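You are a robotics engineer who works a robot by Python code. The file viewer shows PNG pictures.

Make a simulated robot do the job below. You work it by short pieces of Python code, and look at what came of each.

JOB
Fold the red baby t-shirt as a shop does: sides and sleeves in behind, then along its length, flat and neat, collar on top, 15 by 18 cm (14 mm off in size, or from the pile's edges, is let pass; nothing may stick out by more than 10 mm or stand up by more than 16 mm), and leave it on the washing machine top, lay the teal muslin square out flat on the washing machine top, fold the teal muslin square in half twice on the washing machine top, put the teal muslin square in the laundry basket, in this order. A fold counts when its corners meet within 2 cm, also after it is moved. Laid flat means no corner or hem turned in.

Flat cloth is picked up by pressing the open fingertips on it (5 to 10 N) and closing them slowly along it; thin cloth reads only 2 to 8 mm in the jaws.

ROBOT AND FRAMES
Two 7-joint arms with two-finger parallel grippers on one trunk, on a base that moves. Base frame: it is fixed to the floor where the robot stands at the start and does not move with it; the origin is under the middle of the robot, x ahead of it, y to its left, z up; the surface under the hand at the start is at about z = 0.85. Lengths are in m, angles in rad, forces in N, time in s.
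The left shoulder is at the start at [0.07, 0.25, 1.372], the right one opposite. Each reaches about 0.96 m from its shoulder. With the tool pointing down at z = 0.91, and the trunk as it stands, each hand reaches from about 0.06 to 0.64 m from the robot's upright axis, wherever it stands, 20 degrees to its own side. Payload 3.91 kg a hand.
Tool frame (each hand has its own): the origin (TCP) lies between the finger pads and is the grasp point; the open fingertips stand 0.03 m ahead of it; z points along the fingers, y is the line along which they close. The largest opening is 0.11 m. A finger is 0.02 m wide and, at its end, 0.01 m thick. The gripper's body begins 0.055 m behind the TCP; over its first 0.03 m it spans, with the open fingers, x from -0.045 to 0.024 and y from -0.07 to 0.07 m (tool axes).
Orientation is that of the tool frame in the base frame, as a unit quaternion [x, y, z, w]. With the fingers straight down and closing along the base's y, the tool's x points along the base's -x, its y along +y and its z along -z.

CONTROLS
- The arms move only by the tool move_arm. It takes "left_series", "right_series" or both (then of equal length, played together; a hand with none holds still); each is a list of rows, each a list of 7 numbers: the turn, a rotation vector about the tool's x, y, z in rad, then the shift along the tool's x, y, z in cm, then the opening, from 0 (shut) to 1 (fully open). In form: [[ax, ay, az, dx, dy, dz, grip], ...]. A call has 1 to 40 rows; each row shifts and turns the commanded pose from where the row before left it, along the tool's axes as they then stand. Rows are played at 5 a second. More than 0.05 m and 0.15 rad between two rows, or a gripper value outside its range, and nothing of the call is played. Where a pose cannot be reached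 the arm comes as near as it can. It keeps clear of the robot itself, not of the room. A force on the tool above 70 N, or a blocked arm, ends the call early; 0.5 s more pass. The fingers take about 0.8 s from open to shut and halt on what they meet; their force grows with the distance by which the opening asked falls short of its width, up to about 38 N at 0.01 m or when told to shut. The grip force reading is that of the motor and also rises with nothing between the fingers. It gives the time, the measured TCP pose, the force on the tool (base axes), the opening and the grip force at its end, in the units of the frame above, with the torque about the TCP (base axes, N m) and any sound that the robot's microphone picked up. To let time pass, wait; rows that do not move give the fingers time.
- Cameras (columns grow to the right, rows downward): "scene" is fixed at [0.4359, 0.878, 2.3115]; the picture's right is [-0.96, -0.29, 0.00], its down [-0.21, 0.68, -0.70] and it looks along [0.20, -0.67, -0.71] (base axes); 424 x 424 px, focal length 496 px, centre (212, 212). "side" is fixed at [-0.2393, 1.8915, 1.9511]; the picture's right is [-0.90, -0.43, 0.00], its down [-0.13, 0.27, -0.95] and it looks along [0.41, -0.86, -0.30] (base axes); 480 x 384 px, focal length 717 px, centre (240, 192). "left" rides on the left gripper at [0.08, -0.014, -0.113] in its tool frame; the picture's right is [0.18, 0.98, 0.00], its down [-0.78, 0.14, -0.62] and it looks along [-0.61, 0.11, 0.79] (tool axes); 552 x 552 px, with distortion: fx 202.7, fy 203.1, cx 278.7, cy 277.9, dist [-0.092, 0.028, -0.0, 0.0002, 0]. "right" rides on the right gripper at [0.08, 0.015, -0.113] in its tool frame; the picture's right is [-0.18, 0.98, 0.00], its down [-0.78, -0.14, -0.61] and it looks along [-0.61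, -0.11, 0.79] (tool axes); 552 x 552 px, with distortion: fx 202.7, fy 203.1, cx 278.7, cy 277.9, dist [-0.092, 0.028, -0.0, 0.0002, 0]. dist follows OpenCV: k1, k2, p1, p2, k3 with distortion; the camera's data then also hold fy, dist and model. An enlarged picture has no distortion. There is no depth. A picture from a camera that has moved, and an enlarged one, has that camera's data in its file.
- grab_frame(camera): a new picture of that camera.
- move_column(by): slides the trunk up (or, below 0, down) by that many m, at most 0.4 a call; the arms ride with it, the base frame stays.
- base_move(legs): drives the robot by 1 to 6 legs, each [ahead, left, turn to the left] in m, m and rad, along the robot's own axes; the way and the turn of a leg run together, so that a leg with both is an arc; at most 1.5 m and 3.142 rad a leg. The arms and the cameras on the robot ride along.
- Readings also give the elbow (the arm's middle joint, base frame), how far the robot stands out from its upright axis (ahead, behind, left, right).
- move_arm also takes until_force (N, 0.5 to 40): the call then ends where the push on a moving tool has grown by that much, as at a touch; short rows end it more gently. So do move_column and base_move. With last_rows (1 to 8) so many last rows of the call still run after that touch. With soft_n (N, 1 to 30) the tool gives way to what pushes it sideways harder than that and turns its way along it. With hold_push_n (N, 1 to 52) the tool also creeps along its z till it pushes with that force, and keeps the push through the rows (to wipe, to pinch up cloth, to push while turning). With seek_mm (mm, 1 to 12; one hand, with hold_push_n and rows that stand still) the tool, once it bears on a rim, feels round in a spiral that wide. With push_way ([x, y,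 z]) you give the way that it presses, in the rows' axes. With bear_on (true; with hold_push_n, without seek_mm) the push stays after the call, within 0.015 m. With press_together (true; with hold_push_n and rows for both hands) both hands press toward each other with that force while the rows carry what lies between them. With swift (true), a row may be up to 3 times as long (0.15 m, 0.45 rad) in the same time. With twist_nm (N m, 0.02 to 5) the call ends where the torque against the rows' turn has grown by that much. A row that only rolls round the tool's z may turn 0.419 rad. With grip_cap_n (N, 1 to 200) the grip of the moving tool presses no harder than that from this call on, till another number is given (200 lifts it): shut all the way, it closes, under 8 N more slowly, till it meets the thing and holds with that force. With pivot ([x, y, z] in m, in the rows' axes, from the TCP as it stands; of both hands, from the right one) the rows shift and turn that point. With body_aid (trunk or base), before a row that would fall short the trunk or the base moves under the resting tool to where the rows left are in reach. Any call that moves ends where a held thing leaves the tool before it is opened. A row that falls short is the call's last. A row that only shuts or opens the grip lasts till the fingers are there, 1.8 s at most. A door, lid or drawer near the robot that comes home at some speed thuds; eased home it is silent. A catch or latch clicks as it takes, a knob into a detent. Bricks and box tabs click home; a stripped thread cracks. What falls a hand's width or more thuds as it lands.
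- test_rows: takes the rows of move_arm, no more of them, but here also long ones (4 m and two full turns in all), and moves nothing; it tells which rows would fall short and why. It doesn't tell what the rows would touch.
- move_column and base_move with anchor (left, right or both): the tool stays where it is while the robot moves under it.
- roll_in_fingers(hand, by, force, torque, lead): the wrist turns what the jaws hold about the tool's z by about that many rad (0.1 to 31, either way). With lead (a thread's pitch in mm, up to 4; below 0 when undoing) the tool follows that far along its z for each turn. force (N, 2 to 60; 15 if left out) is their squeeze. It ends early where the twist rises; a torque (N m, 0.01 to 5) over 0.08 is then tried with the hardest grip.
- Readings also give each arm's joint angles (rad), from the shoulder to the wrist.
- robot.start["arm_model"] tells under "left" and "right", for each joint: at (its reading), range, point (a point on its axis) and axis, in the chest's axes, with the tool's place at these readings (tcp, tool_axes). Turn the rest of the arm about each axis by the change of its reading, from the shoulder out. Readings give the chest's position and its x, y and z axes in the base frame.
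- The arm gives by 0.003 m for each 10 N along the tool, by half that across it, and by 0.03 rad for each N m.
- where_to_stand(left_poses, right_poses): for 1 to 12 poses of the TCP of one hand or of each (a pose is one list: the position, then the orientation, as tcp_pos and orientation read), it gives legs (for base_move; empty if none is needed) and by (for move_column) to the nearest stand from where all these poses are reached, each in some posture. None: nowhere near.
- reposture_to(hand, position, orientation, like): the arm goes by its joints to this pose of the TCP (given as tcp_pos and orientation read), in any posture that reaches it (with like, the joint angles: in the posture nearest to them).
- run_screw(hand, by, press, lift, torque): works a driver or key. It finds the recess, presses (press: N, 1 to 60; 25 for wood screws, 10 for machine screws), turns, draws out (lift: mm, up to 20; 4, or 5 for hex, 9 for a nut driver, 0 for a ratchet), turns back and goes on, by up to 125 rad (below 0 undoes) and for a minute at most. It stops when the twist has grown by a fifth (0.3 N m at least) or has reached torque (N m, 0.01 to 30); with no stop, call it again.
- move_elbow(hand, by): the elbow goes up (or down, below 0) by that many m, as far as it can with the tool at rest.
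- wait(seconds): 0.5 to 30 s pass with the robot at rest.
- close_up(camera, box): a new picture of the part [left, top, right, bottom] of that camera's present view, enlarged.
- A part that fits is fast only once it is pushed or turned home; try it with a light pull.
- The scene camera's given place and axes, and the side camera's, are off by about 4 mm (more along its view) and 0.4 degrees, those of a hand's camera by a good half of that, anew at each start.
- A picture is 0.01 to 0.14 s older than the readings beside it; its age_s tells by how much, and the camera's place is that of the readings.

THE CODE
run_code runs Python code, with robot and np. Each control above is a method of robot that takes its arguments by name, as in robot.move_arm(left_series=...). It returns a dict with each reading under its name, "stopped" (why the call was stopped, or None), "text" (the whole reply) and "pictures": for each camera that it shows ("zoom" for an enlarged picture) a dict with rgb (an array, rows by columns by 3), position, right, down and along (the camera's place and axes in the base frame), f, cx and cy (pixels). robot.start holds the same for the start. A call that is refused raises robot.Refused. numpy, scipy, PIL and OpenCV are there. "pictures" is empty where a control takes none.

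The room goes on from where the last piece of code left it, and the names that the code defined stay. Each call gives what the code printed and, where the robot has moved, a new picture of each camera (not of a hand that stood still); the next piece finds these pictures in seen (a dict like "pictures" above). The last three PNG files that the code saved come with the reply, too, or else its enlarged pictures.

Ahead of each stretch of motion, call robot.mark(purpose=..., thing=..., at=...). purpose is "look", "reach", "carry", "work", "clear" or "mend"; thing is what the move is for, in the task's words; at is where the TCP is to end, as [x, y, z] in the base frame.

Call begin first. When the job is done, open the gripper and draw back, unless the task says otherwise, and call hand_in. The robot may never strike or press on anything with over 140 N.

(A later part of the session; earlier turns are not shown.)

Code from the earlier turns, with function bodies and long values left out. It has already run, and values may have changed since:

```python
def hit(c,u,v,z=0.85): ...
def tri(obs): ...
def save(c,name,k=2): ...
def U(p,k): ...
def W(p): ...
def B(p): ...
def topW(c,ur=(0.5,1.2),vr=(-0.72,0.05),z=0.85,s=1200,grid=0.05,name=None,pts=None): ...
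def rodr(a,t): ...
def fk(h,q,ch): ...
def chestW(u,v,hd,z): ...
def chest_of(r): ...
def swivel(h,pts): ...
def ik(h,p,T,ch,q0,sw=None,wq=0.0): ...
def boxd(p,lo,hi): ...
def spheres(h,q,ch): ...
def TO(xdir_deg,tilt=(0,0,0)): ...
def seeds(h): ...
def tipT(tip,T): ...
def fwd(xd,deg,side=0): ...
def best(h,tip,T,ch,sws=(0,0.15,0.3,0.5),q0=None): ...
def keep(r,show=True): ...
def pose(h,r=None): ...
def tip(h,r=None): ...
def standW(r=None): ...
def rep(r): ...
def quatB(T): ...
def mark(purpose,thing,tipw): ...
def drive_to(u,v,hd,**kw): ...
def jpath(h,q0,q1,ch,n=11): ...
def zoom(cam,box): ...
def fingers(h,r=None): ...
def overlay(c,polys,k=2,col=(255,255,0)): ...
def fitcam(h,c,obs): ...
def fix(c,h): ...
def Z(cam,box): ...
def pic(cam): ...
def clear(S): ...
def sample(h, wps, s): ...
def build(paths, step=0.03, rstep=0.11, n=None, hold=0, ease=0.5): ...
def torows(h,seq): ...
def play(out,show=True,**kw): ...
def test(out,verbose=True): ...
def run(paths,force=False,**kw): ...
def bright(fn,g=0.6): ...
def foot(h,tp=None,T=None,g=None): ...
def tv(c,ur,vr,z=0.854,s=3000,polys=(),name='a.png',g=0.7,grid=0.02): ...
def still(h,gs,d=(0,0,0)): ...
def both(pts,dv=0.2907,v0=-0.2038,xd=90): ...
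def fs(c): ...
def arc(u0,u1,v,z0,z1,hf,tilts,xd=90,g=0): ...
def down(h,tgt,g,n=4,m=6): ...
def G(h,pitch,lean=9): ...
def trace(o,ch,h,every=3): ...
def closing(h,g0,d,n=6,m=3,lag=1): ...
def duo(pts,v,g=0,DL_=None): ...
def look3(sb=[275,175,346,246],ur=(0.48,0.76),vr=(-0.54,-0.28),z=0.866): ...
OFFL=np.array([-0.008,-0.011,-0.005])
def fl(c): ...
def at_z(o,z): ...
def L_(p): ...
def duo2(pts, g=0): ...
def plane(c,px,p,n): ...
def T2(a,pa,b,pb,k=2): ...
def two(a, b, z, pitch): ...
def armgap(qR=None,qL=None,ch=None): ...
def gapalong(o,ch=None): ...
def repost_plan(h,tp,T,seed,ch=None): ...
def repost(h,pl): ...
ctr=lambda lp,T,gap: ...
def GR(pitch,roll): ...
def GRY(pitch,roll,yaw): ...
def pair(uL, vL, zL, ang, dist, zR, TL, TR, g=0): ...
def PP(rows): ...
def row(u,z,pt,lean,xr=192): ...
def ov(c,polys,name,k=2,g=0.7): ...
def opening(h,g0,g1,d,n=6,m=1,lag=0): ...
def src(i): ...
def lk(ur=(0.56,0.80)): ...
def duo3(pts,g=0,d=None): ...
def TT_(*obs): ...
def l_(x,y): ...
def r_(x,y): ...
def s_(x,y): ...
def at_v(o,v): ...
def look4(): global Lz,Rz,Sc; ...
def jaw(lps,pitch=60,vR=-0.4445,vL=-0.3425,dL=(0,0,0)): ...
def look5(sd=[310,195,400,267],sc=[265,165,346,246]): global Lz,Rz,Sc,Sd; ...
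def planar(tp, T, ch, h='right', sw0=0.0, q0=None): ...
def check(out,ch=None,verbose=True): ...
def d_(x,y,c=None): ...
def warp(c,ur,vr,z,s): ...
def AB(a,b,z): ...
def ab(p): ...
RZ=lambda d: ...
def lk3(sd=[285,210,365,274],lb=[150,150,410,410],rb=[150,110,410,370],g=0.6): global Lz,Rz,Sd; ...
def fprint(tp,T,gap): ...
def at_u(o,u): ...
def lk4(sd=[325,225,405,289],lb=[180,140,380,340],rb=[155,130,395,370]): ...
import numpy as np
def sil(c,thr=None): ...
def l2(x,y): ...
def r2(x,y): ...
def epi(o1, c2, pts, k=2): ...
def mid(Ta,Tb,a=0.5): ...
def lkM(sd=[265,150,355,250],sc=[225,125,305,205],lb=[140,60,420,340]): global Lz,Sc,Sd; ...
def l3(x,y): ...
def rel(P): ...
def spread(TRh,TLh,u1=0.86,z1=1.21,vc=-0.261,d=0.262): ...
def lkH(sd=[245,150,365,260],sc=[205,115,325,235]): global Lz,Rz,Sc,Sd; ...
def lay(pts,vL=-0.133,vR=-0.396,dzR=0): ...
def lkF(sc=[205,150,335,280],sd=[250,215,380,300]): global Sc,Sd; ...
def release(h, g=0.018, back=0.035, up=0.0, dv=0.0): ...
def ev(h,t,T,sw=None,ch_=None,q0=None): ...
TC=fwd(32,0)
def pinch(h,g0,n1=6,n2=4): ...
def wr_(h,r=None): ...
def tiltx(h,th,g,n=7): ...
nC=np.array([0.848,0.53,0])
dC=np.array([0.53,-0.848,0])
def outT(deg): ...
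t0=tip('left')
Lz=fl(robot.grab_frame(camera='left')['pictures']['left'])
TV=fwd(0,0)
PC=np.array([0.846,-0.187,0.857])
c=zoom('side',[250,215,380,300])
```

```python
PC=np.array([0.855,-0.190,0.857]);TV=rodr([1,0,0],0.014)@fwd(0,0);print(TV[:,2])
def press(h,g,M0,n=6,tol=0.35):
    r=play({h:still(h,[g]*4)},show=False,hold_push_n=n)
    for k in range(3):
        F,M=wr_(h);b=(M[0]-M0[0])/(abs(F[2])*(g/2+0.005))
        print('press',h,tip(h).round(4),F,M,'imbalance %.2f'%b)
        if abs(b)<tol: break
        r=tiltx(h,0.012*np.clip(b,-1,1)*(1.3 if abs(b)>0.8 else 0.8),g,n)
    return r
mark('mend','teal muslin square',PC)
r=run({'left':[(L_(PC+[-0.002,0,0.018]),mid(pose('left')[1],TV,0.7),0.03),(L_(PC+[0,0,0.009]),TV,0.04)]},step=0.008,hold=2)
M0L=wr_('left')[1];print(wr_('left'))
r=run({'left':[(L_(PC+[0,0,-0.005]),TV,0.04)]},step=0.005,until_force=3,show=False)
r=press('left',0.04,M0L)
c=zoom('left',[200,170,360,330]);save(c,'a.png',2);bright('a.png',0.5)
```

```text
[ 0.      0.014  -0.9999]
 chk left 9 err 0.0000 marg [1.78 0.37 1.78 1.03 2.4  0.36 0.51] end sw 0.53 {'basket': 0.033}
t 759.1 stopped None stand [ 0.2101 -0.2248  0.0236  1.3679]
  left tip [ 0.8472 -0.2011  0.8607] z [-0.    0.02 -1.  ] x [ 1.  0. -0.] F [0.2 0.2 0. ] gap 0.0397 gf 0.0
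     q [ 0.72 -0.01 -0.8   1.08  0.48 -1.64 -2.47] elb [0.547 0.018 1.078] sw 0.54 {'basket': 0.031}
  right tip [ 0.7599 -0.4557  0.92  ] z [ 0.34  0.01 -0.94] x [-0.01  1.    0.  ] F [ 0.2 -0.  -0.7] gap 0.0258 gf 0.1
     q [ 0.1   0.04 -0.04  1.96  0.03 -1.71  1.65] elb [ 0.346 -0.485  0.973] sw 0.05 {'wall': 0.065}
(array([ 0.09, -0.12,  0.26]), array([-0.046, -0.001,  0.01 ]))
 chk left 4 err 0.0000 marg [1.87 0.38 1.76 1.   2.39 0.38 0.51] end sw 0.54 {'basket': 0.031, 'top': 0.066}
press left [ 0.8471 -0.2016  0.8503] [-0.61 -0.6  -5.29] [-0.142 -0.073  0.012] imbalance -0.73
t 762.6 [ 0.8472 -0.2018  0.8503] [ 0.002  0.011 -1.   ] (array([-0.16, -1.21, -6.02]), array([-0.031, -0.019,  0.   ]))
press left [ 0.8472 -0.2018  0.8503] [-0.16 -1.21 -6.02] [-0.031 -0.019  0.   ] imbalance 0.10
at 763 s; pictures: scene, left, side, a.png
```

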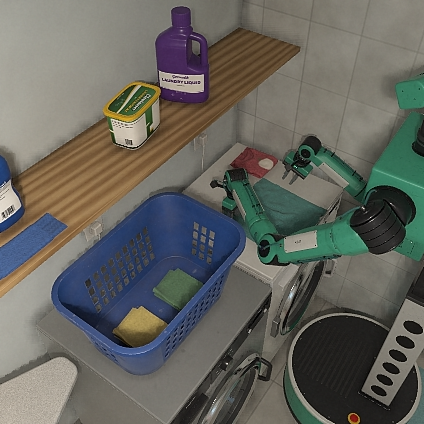

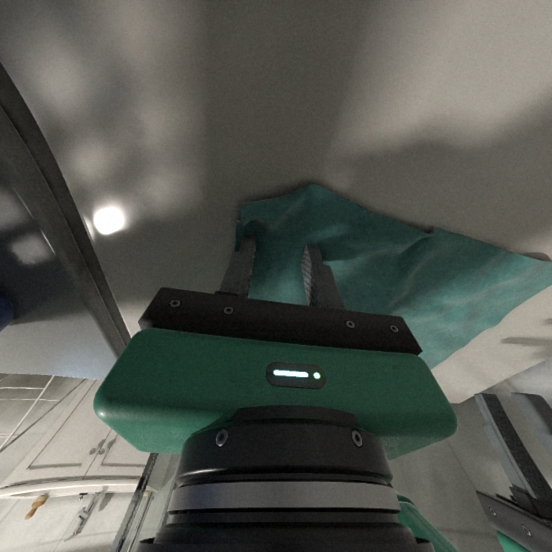

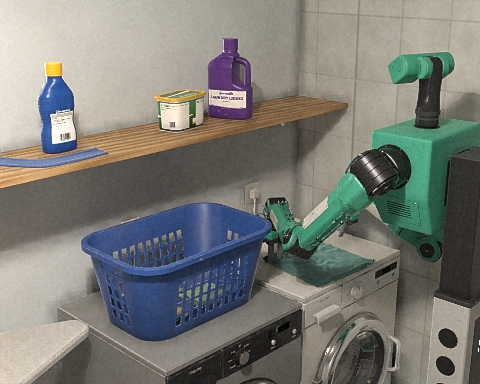

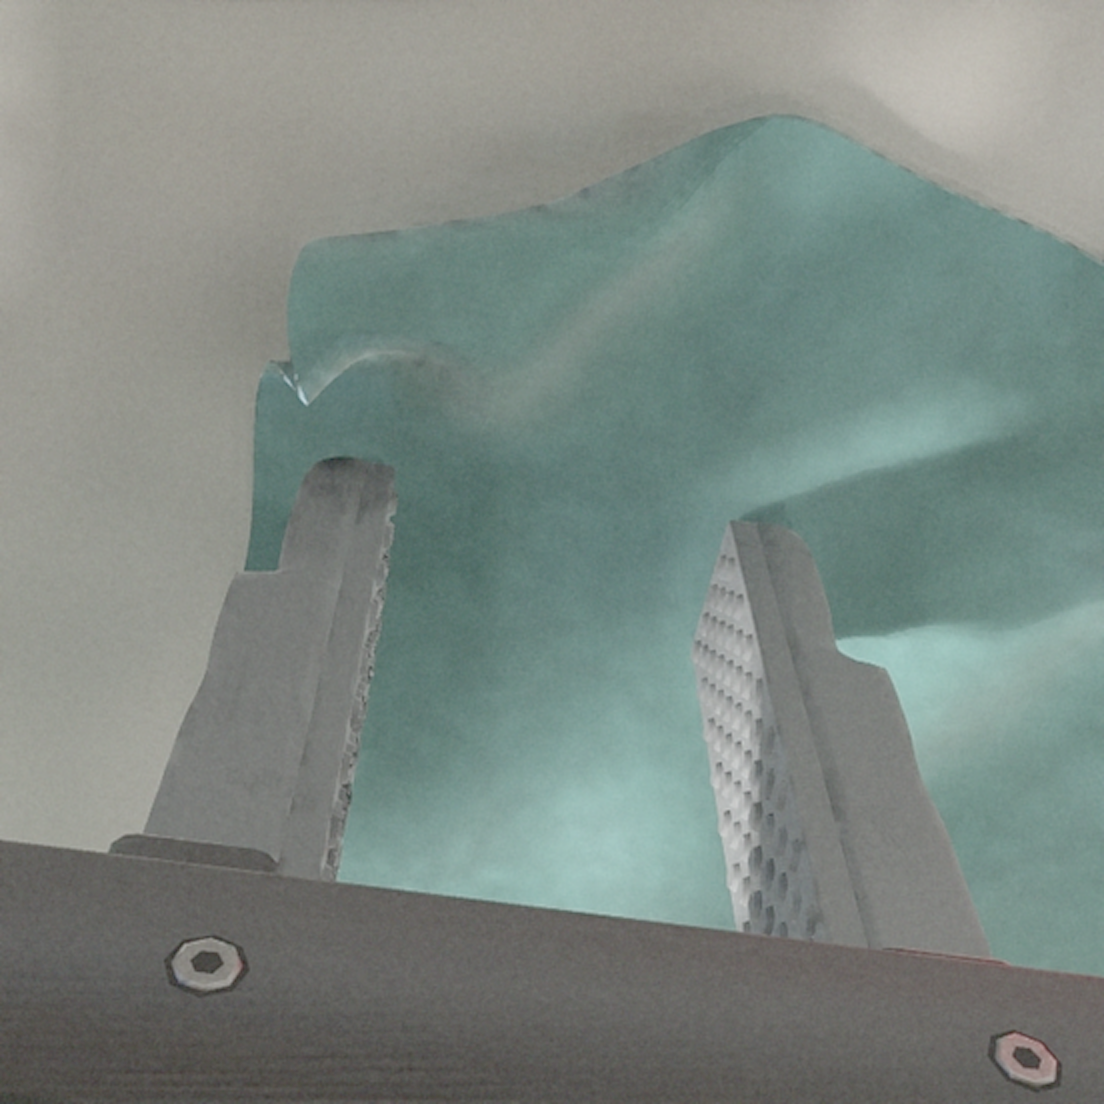

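```python
r=play({'left':closing('left',0.04,(0,0,0),n=4,m=1)},hold_push_n=5)
c=zoom('left',[200,170,360,330]);save(c,'a.png',2);bright('a.png',0.5)
c=zoom('side',[255,240,295,272]);save(c,'b.png',2);bright('b.png',0.5)
```

```text
t 765.2 stopped None stand [ 0.2101 -0.2248  0.0236  1.3677]
  left tip [ 0.8469 -0.2014  0.8504] z [ 0.    0.01 -1.  ] x [ 1. -0.  0.] F [0.3 0.6 4.9] gap 0.002 gf 38.7
     q [ 0.72 -0.01 -0.8   1.06  0.48 -1.61 -2.48] elb [0.545 0.017 1.076] sw 0.55 {'basket': 0.033, 'top': 0.072}
  right tip [ 0.7598 -0.4556  0.9201] z [ 0.34  0.01 -0.94] x [-0.01  1.    0.  ] F [ 0.2  0.1 -1. ] gap 0.0258 gf 0.0
     q [ 0.11  0.04 -0.04  1.96  0.03 -1.71  1.65] elb [ 0.347 -0.484  0.973] sw 0.05 {'wall': 0.066}
at 765 s; pictures: scene, left, side, a.png, b.png
```

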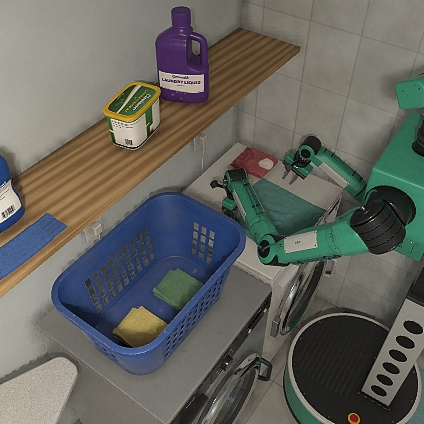

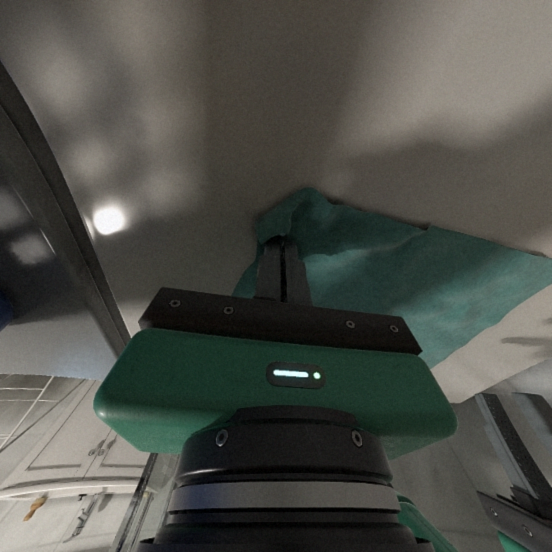

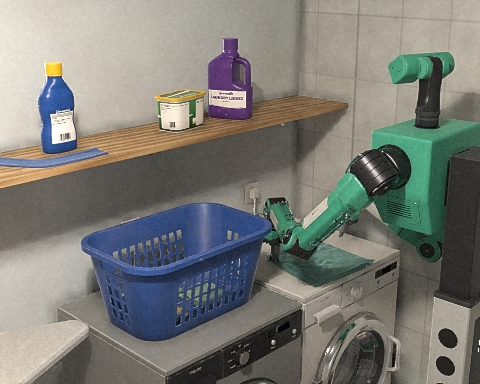

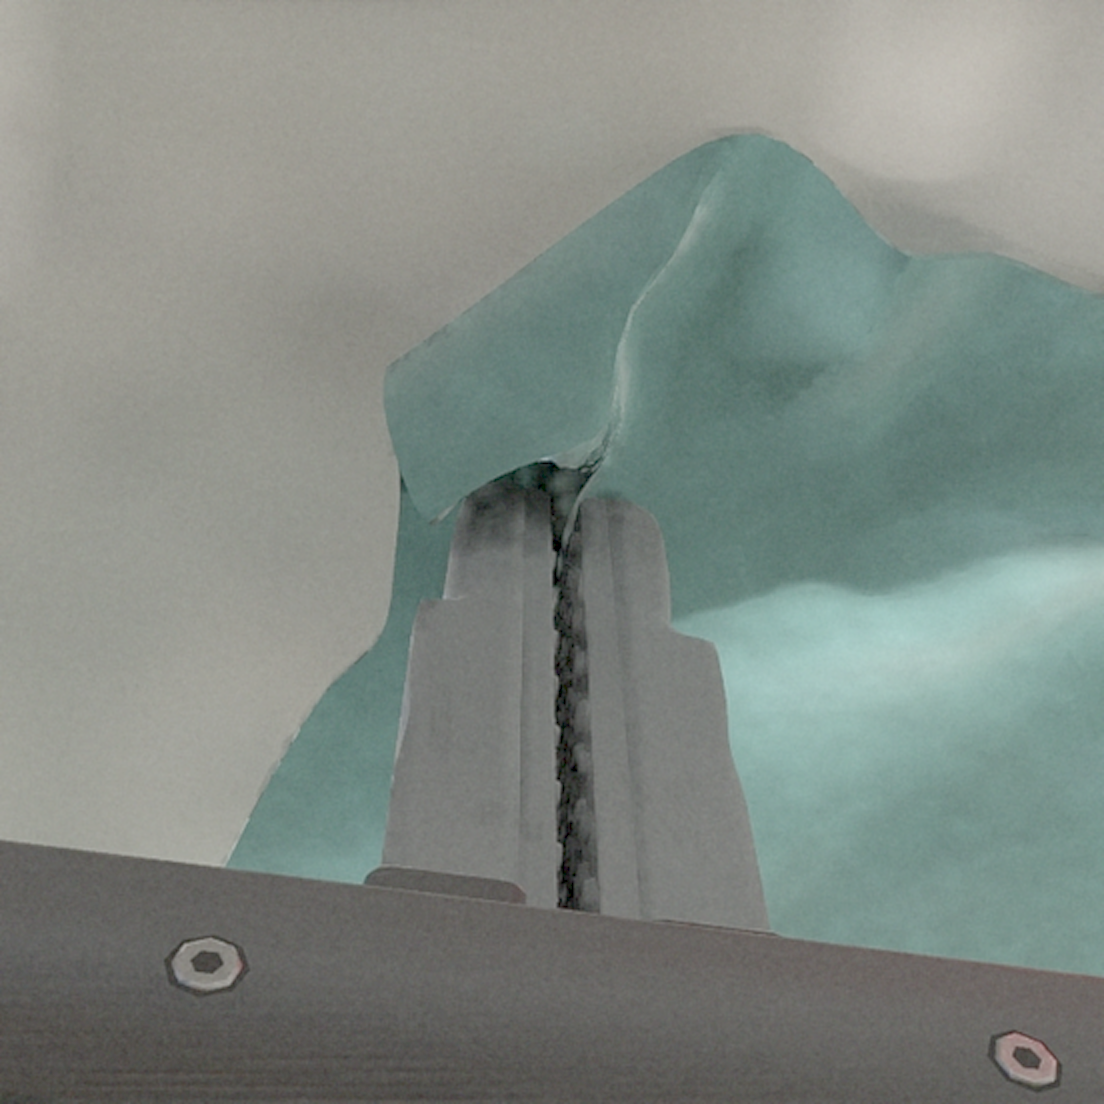

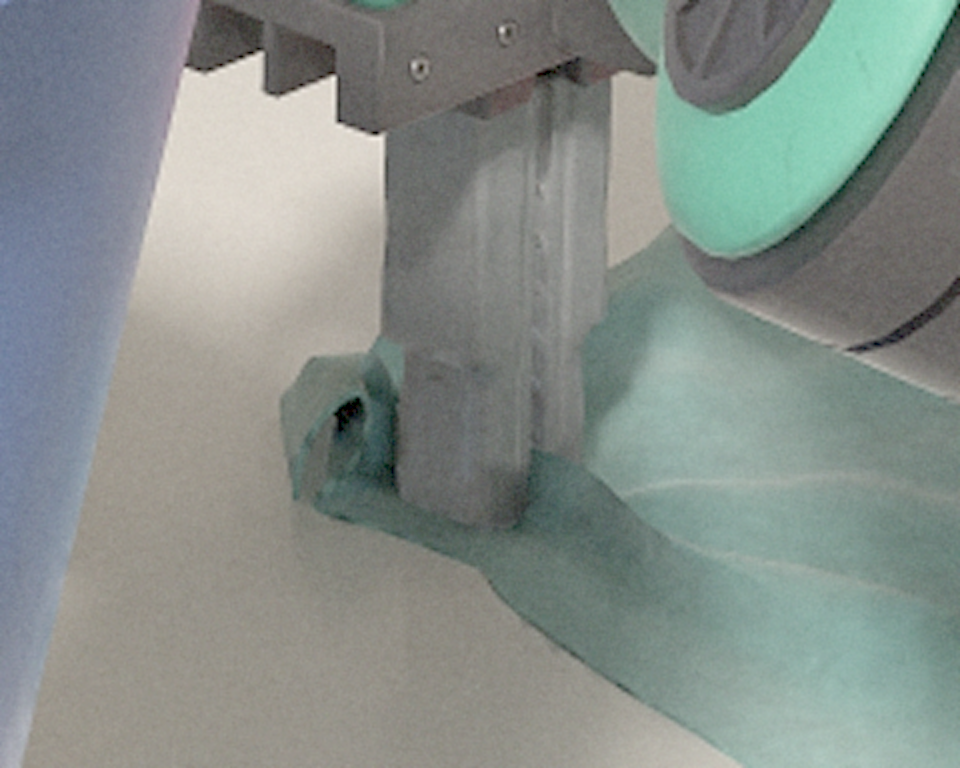

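```python
t0=tip('left')
mark('work','teal muslin square',t0-OFFL+[0,0.015,0.04])
r=run({'left':[(t0+[0,0.002,0.008],TV,0),(t0+[0.002,0.008,0.035],fwd(5,25),0)]},step=0.008)
if r: r=keep(robot.move_elbow(hand='left',by=-0.03))
c=zoom('left',[200,150,380,330]);save(c,'a.png',2);bright('a.png',0.5)
c=zoom('side',[250,232,300,272]);save(c,'b.png',2);bright('b.png',0.5)
```

```text
chk left 7 err 0.0000 marg [1.72 0.39 1.7  1.02 2.38 0.39 0.52] end sw 0.57 {'basket': 0.031}
t 767.2 stopped None stand [ 0.2101 -0.2248  0.0236  1.3676]
  left tip [ 0.8486 -0.193   0.8833] z [ 0.42  0.   -0.91] x [0.91 0.09 0.41] F [ 0.3  0.4 -0.1] gap 0.002 gf 38.2
     q [ 0.57  0.13 -0.87  1.46  0.2  -1.44 -2.23] elb [0.497 0.071 1.04 ] sw 0.58 {'basket': 0.051}
  right tip [ 0.7601 -0.4555  0.92  ] z [ 0.34  0.01 -0.94] x [-0.01  1.    0.  ] F [ 0.3  0.1 -0.9] gap 0.0258 gf 0.1
     q [ 0.11  0.04 -0.04  1.96  0.03 -1.71  1.65] elb [ 0.347 -0.484  0.973] sw 0.05 {'wall': 0.066}
t 768.2 stopped None stand [ 0.2101 -0.2248  0.0236  1.368 ]
  left tip [ 0.8486 -0.1931  0.8828] z [ 0.42 -0.   -0.91] x [0.91 0.09 0.42] F [0.2 0.2 0.4] gap 0.002 gf 37.8
     q [ 0.43 -0.03 -0.61  1.46 -0.02 -1.46 -2.47] elb [0.452 0.011 1.012] sw 0.25 {}
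  right tip [ 0.76   -0.4556  0.92  ] z [ 0.34  0.01 -0.94] x [-0.01  1.    0.  ] F [-0.2  0.2 -0.6] gap 0.0258 gf 0.0
     q [ 0.11  0.04 -0.04  1.96  0.03 -1.71  1.65] elb [ 0.347 -0.484  0.973] sw 0.05 {'wall': 0.066}
at 768 s; pictures: scene, left, side, a.png, b.png
```

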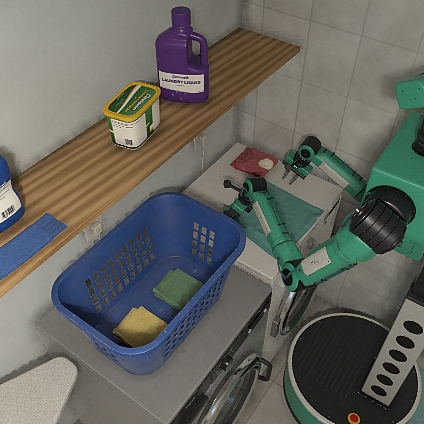

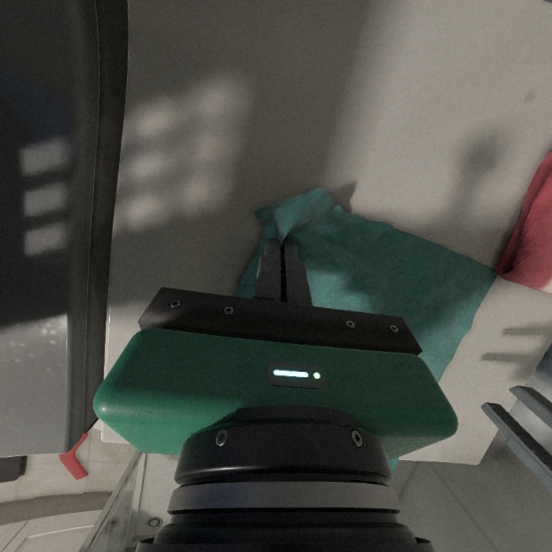

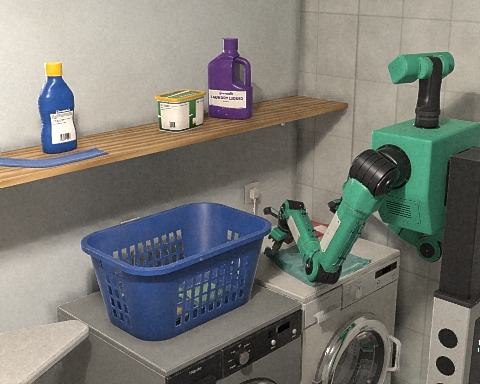

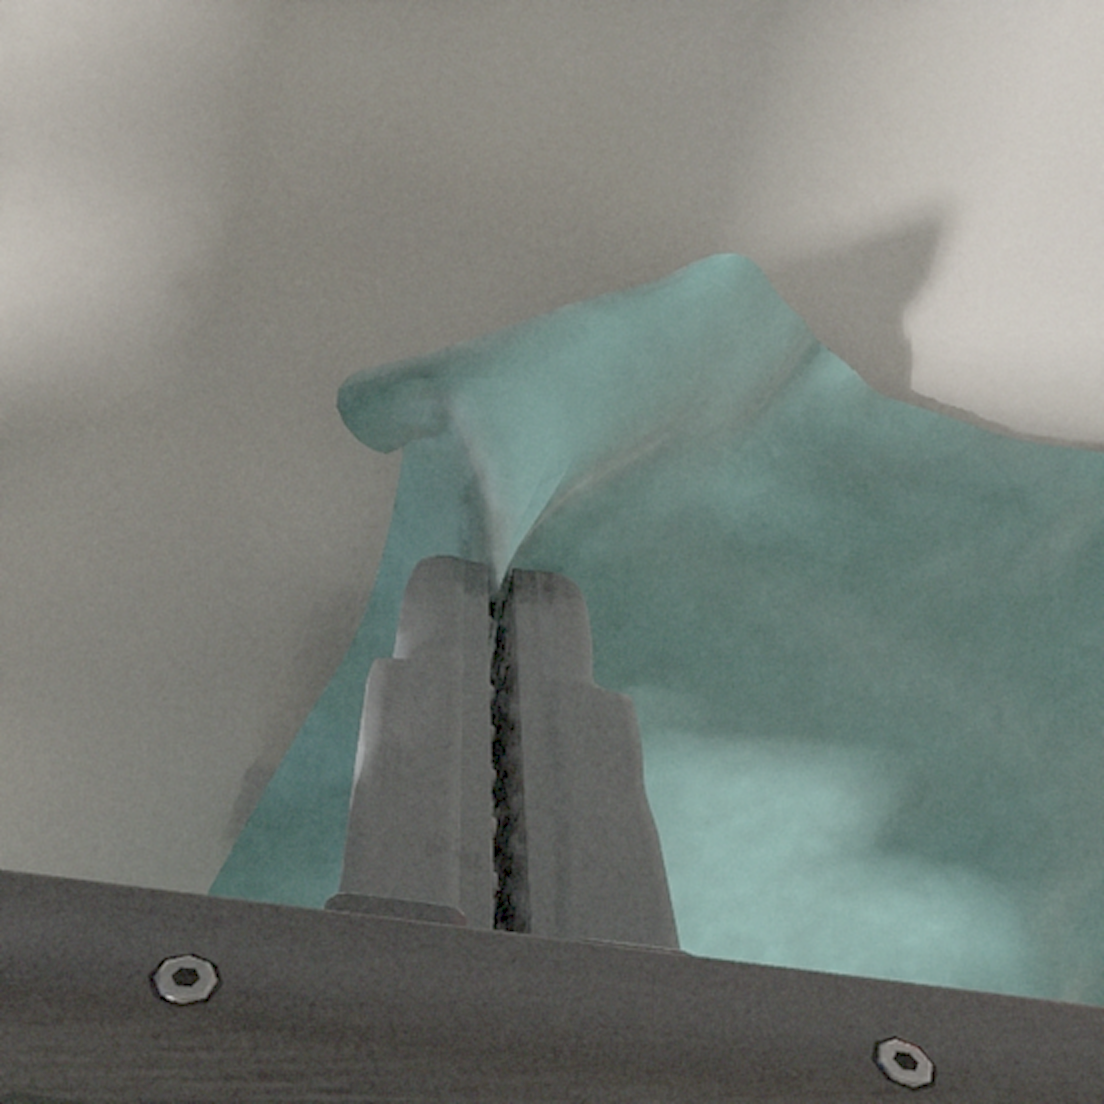

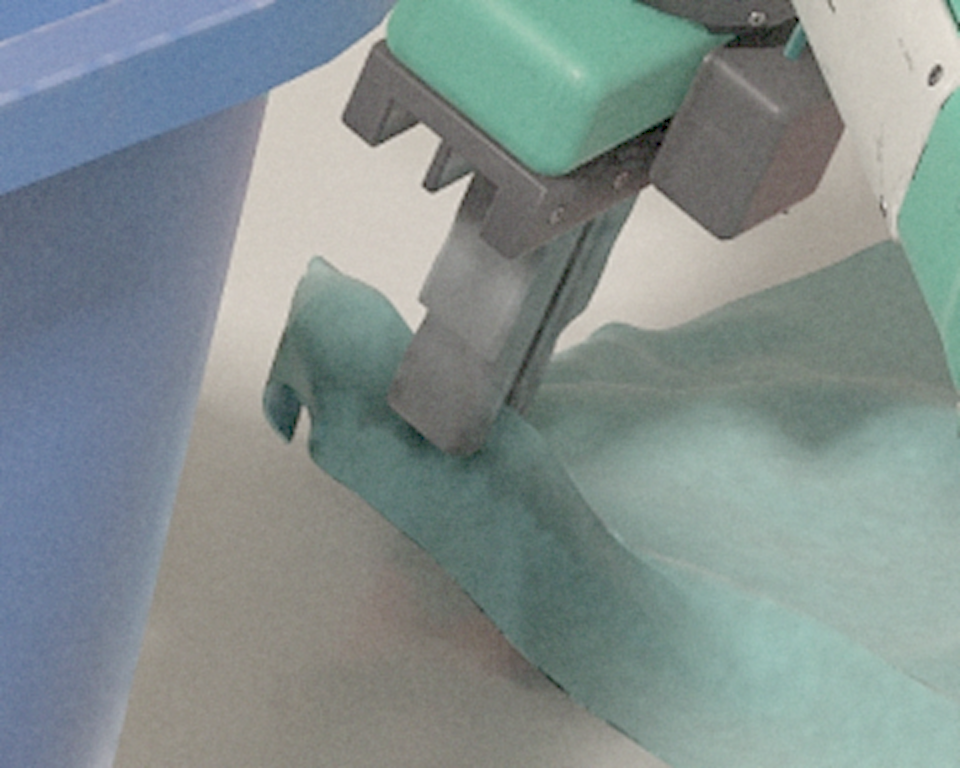

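```python
c2=zoom('scene',[205,150,335,280]);Sc=fs(c2);_=tv(Sc,(0.53,1.0),(-0.52,-0.04),z=0.857,s=2000,name='c.png')
Rz=robot.grab_frame(camera='right')['pictures']['right'];_=tv(Rz,(0.53,1.0),(-0.52,-0.04),z=0.857,s=2000,name='b.png')
c=zoom('side',[250,215,380,300]);save(c,'a.png',2);bright('a.png',0.6)
```

```text
at 768 s; pictures: c.png, b.png, a.png
```

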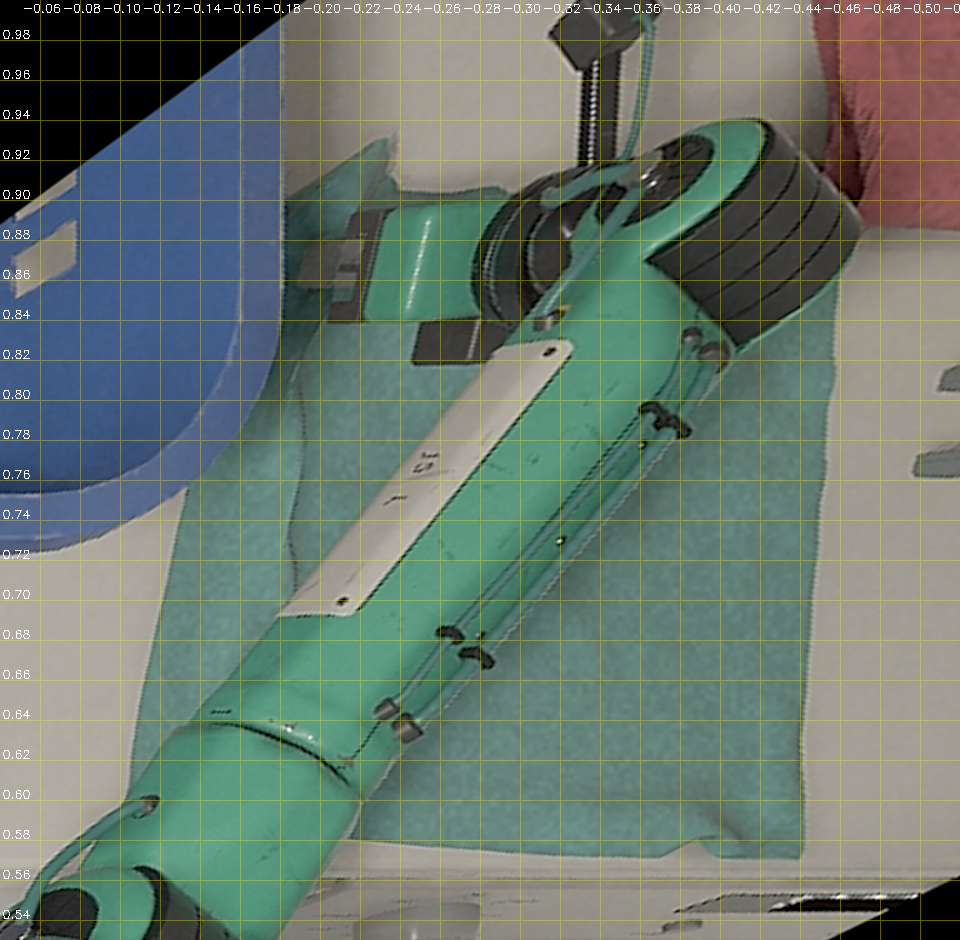

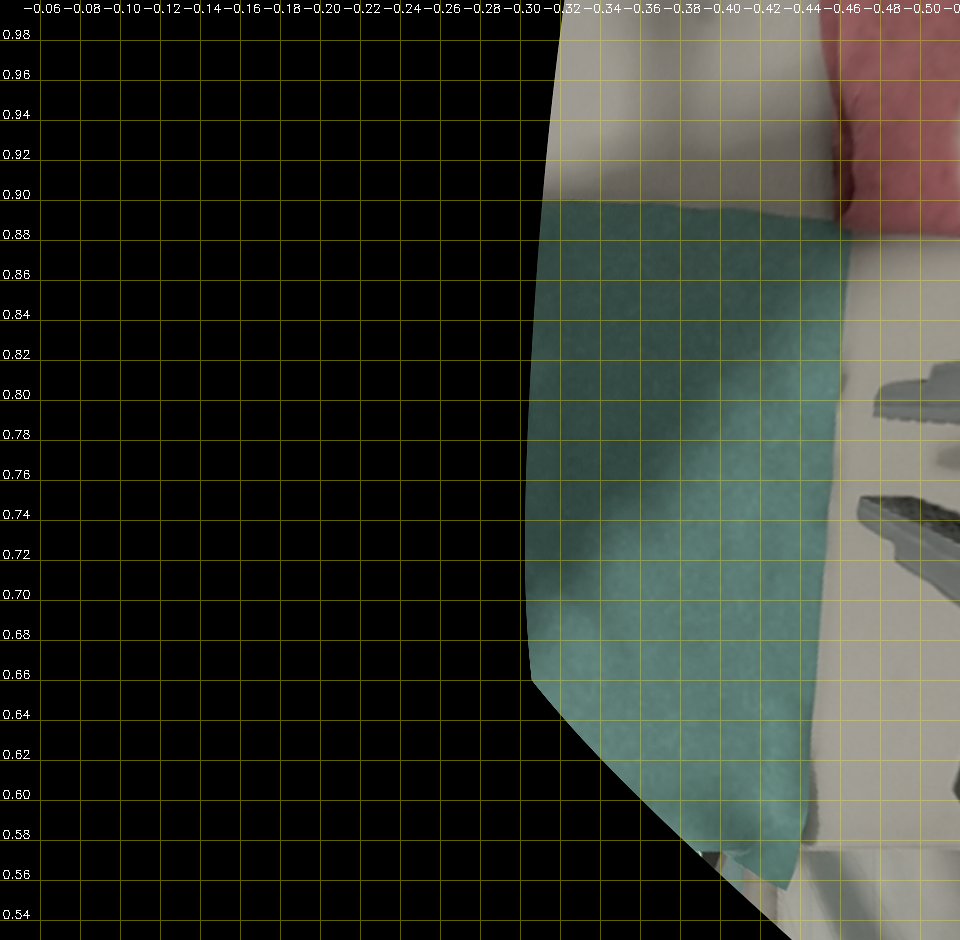

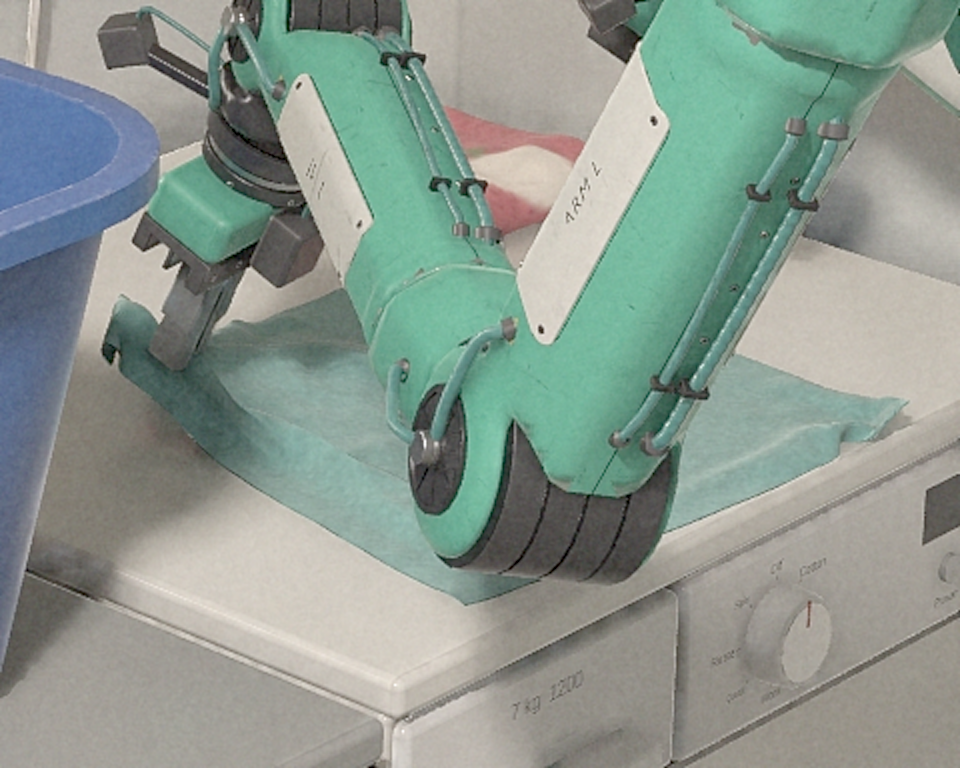

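```python
t0=tip('left')
mark('carry','teal muslin square',(0.86,-0.158,0.858))
r=run({'left':[(t0+[-0.001,0.014,-0.004],fwd(5,24),0),(t0+[0.010,0.025,-0.010],fwd(4,16),0),((0.853,-0.169,0.856),TV,0),((0.852,-0.169,0.848),TV,0)]},step=0.008,until_force=2)
c=zoom('left',[200,170,360,330]);save(c,'a.png',2);bright('a.png',0.5)
c=zoom('side',[250,238,295,274]);save(c,'b.png',2);bright('b.png',0.5)
Rz=robot.grab_frame(camera='right')['pictures']['right'];_=tv(Rz,(0.53,1.0),(-0.52,-0.28),z=0.857,s=2000,name='c.png')
```

```text
chk left 10 err 0.0000 marg [1.58 0.32 1.96 1.03 2.64 0.33 0.33] end sw 0.26 {'basket': 0.061, 'top': 0.067}
t 771.6 stopped stopped in row 10 (left hand): the force on the tool changed by as much as was asked; the commanded pose now lies on the row's line, as far along as the tool got stand [ 0.2101 -0.2248  0.0236  1.3679]
  left tip [ 0.8529 -0.1694  0.8508] z [ 0.    0.01 -1.  ] x [1. 0. 0.] F [0.3 0.4 0.5] gap 0.002 gf 38.0
     q [ 0.62 -0.07 -0.54  1.1   0.24 -1.67 -2.66] elb [ 0.519 -0.004  1.055] sw 0.28 {'basket': 0.058, 'top': 0.073}
  right tip [ 0.76   -0.4558  0.92  ] z [ 0.34  0.01 -0.94] x [-0.01  1.    0.  ] F [-0.3  0.1 -0.7] gap 0.0258 gf 0.1
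     q [ 0.1   0.04 -0.04  1.96  0.03 -1.71  1.65] elb [ 0.345 -0.485  0.973] sw 0.05 {'wall': 0.066}
at 772 s; pictures: scene, left, side, a.png, b.png, c.png
```

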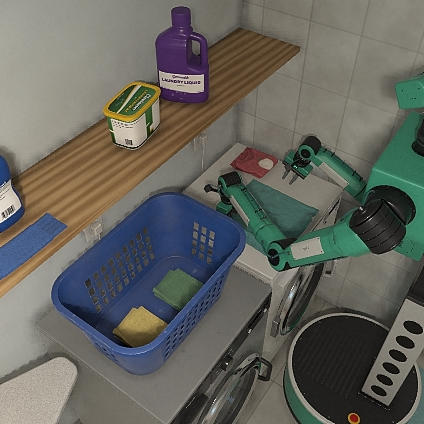

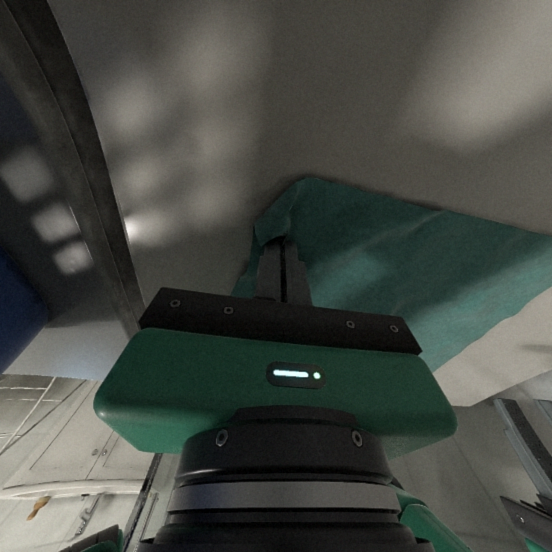

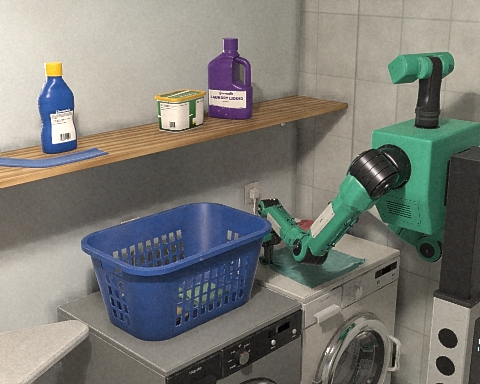

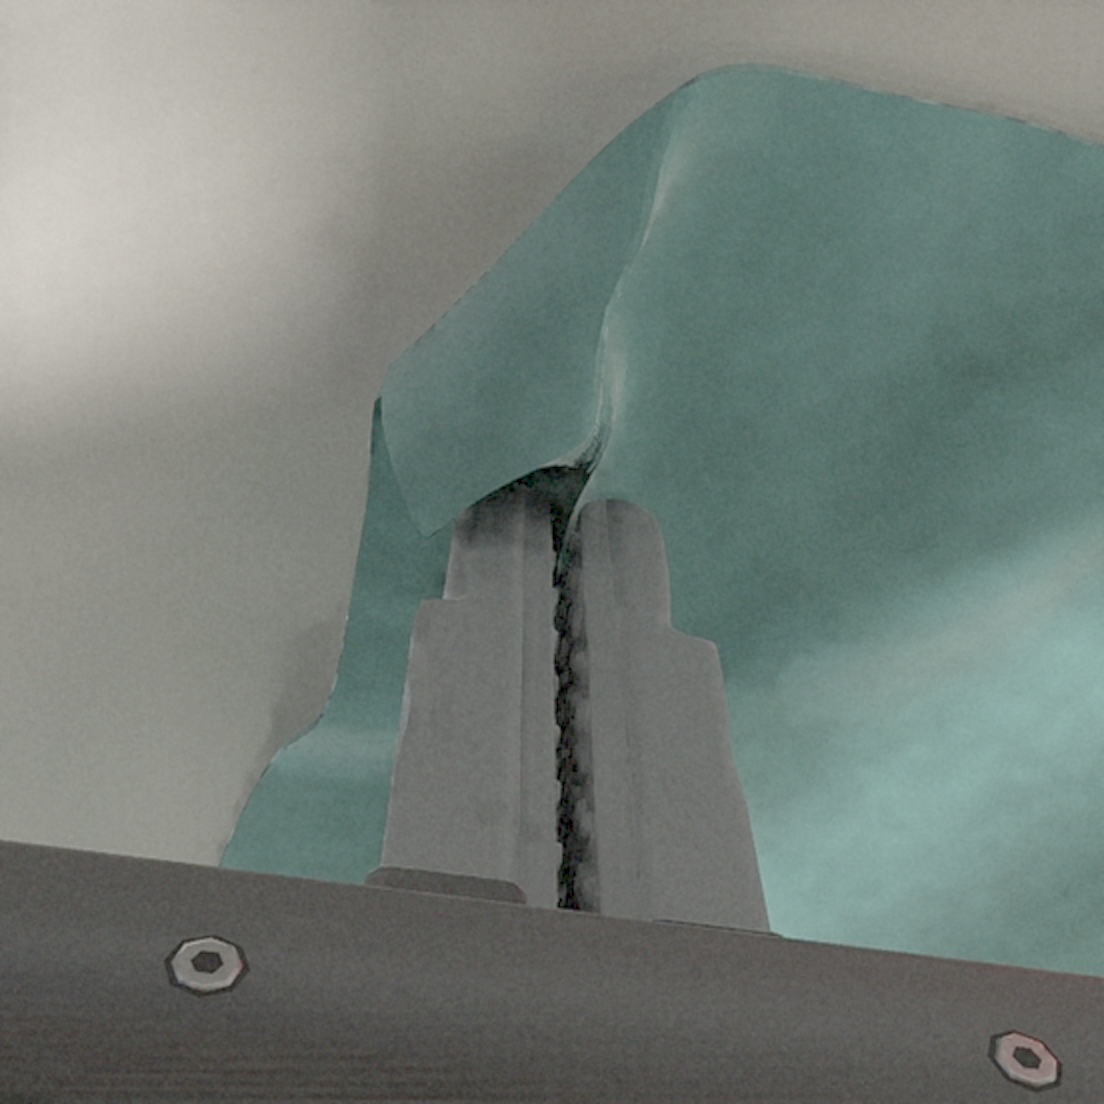

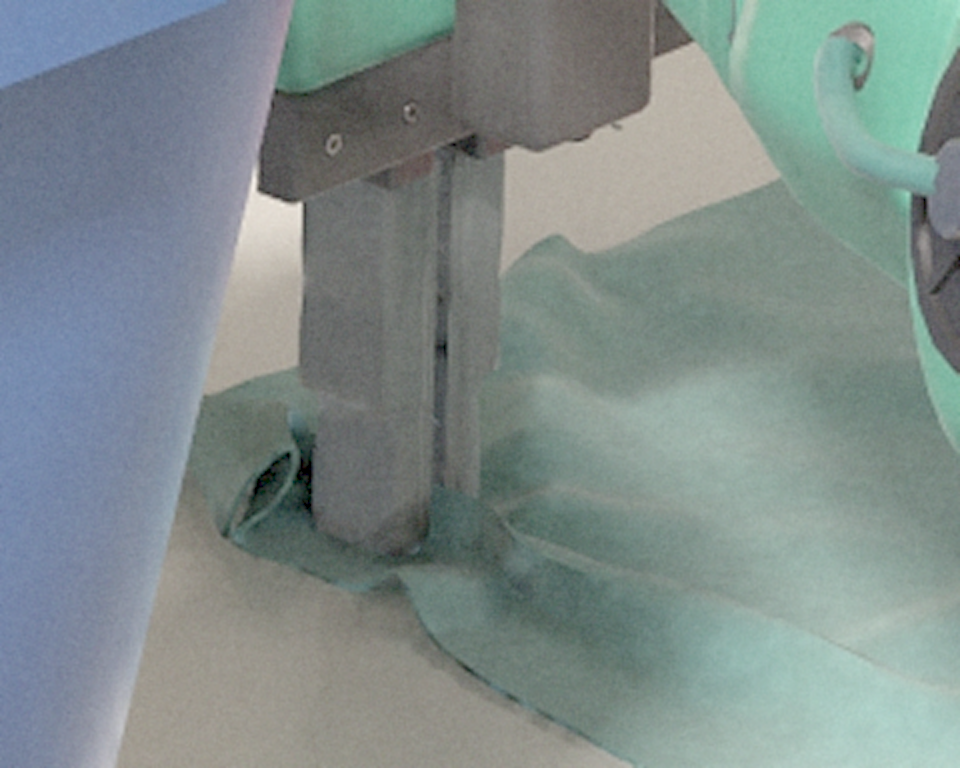

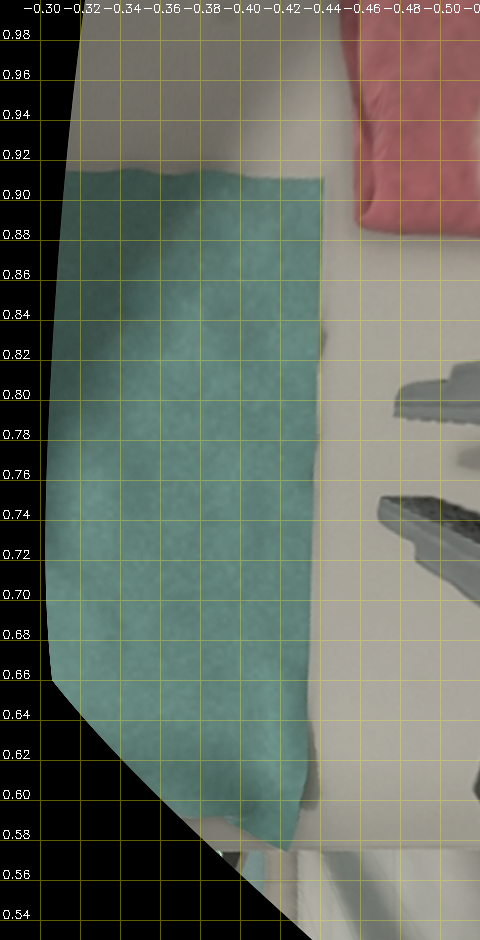

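```python
mark('work','teal muslin square',tip('left')-OFFL+[0,0.018,0])
r=play({'left':opening('left',0.004,0.040,(0,0.017,0),n=6,m=1)},hold_push_n=4)
c=zoom('left',[200,150,380,330]);save(c,'a.png',2);bright('a.png',0.5)
c=zoom('side',[250,238,295,274]);save(c,'b.png',2);bright('b.png',0.5)
Lz=fl(robot.grab_frame(camera='left')['pictures']['left'])
_=tv(Lz,(0.78,0.98),(-0.26,-0.06),z=0.858,s=4000,name='c.png',g=0.5)
```

```text
t 773.2 stopped None stand [ 0.2101 -0.2248  0.0236  1.368 ]
  left tip [ 0.853  -0.1526  0.8507] z [ 0.    0.01 -1.  ] x [1. 0. 0.] F [ 0.3 -0.6  3.5] gap 0.0394 gf 0.0
     q [ 0.62 -0.04 -0.53  1.12  0.26 -1.68 -2.67] elb [0.516 0.008 1.052] sw 0.30 {'basket': 0.049, 'top': 0.073}
  right tip [ 0.7598 -0.4557  0.9199] z [ 0.34  0.01 -0.94] x [-0.01  1.    0.  ] F [-0.2  0.2 -0.6] gap 0.0258 gf 0.1
     q [ 0.1   0.04 -0.04  1.96  0.03 -1.71  1.65] elb [ 0.345 -0.485  0.973] sw 0.05 {'wall': 0.066}
at 773 s; pictures: scene, left, side, a.png, b.png, c.png
```

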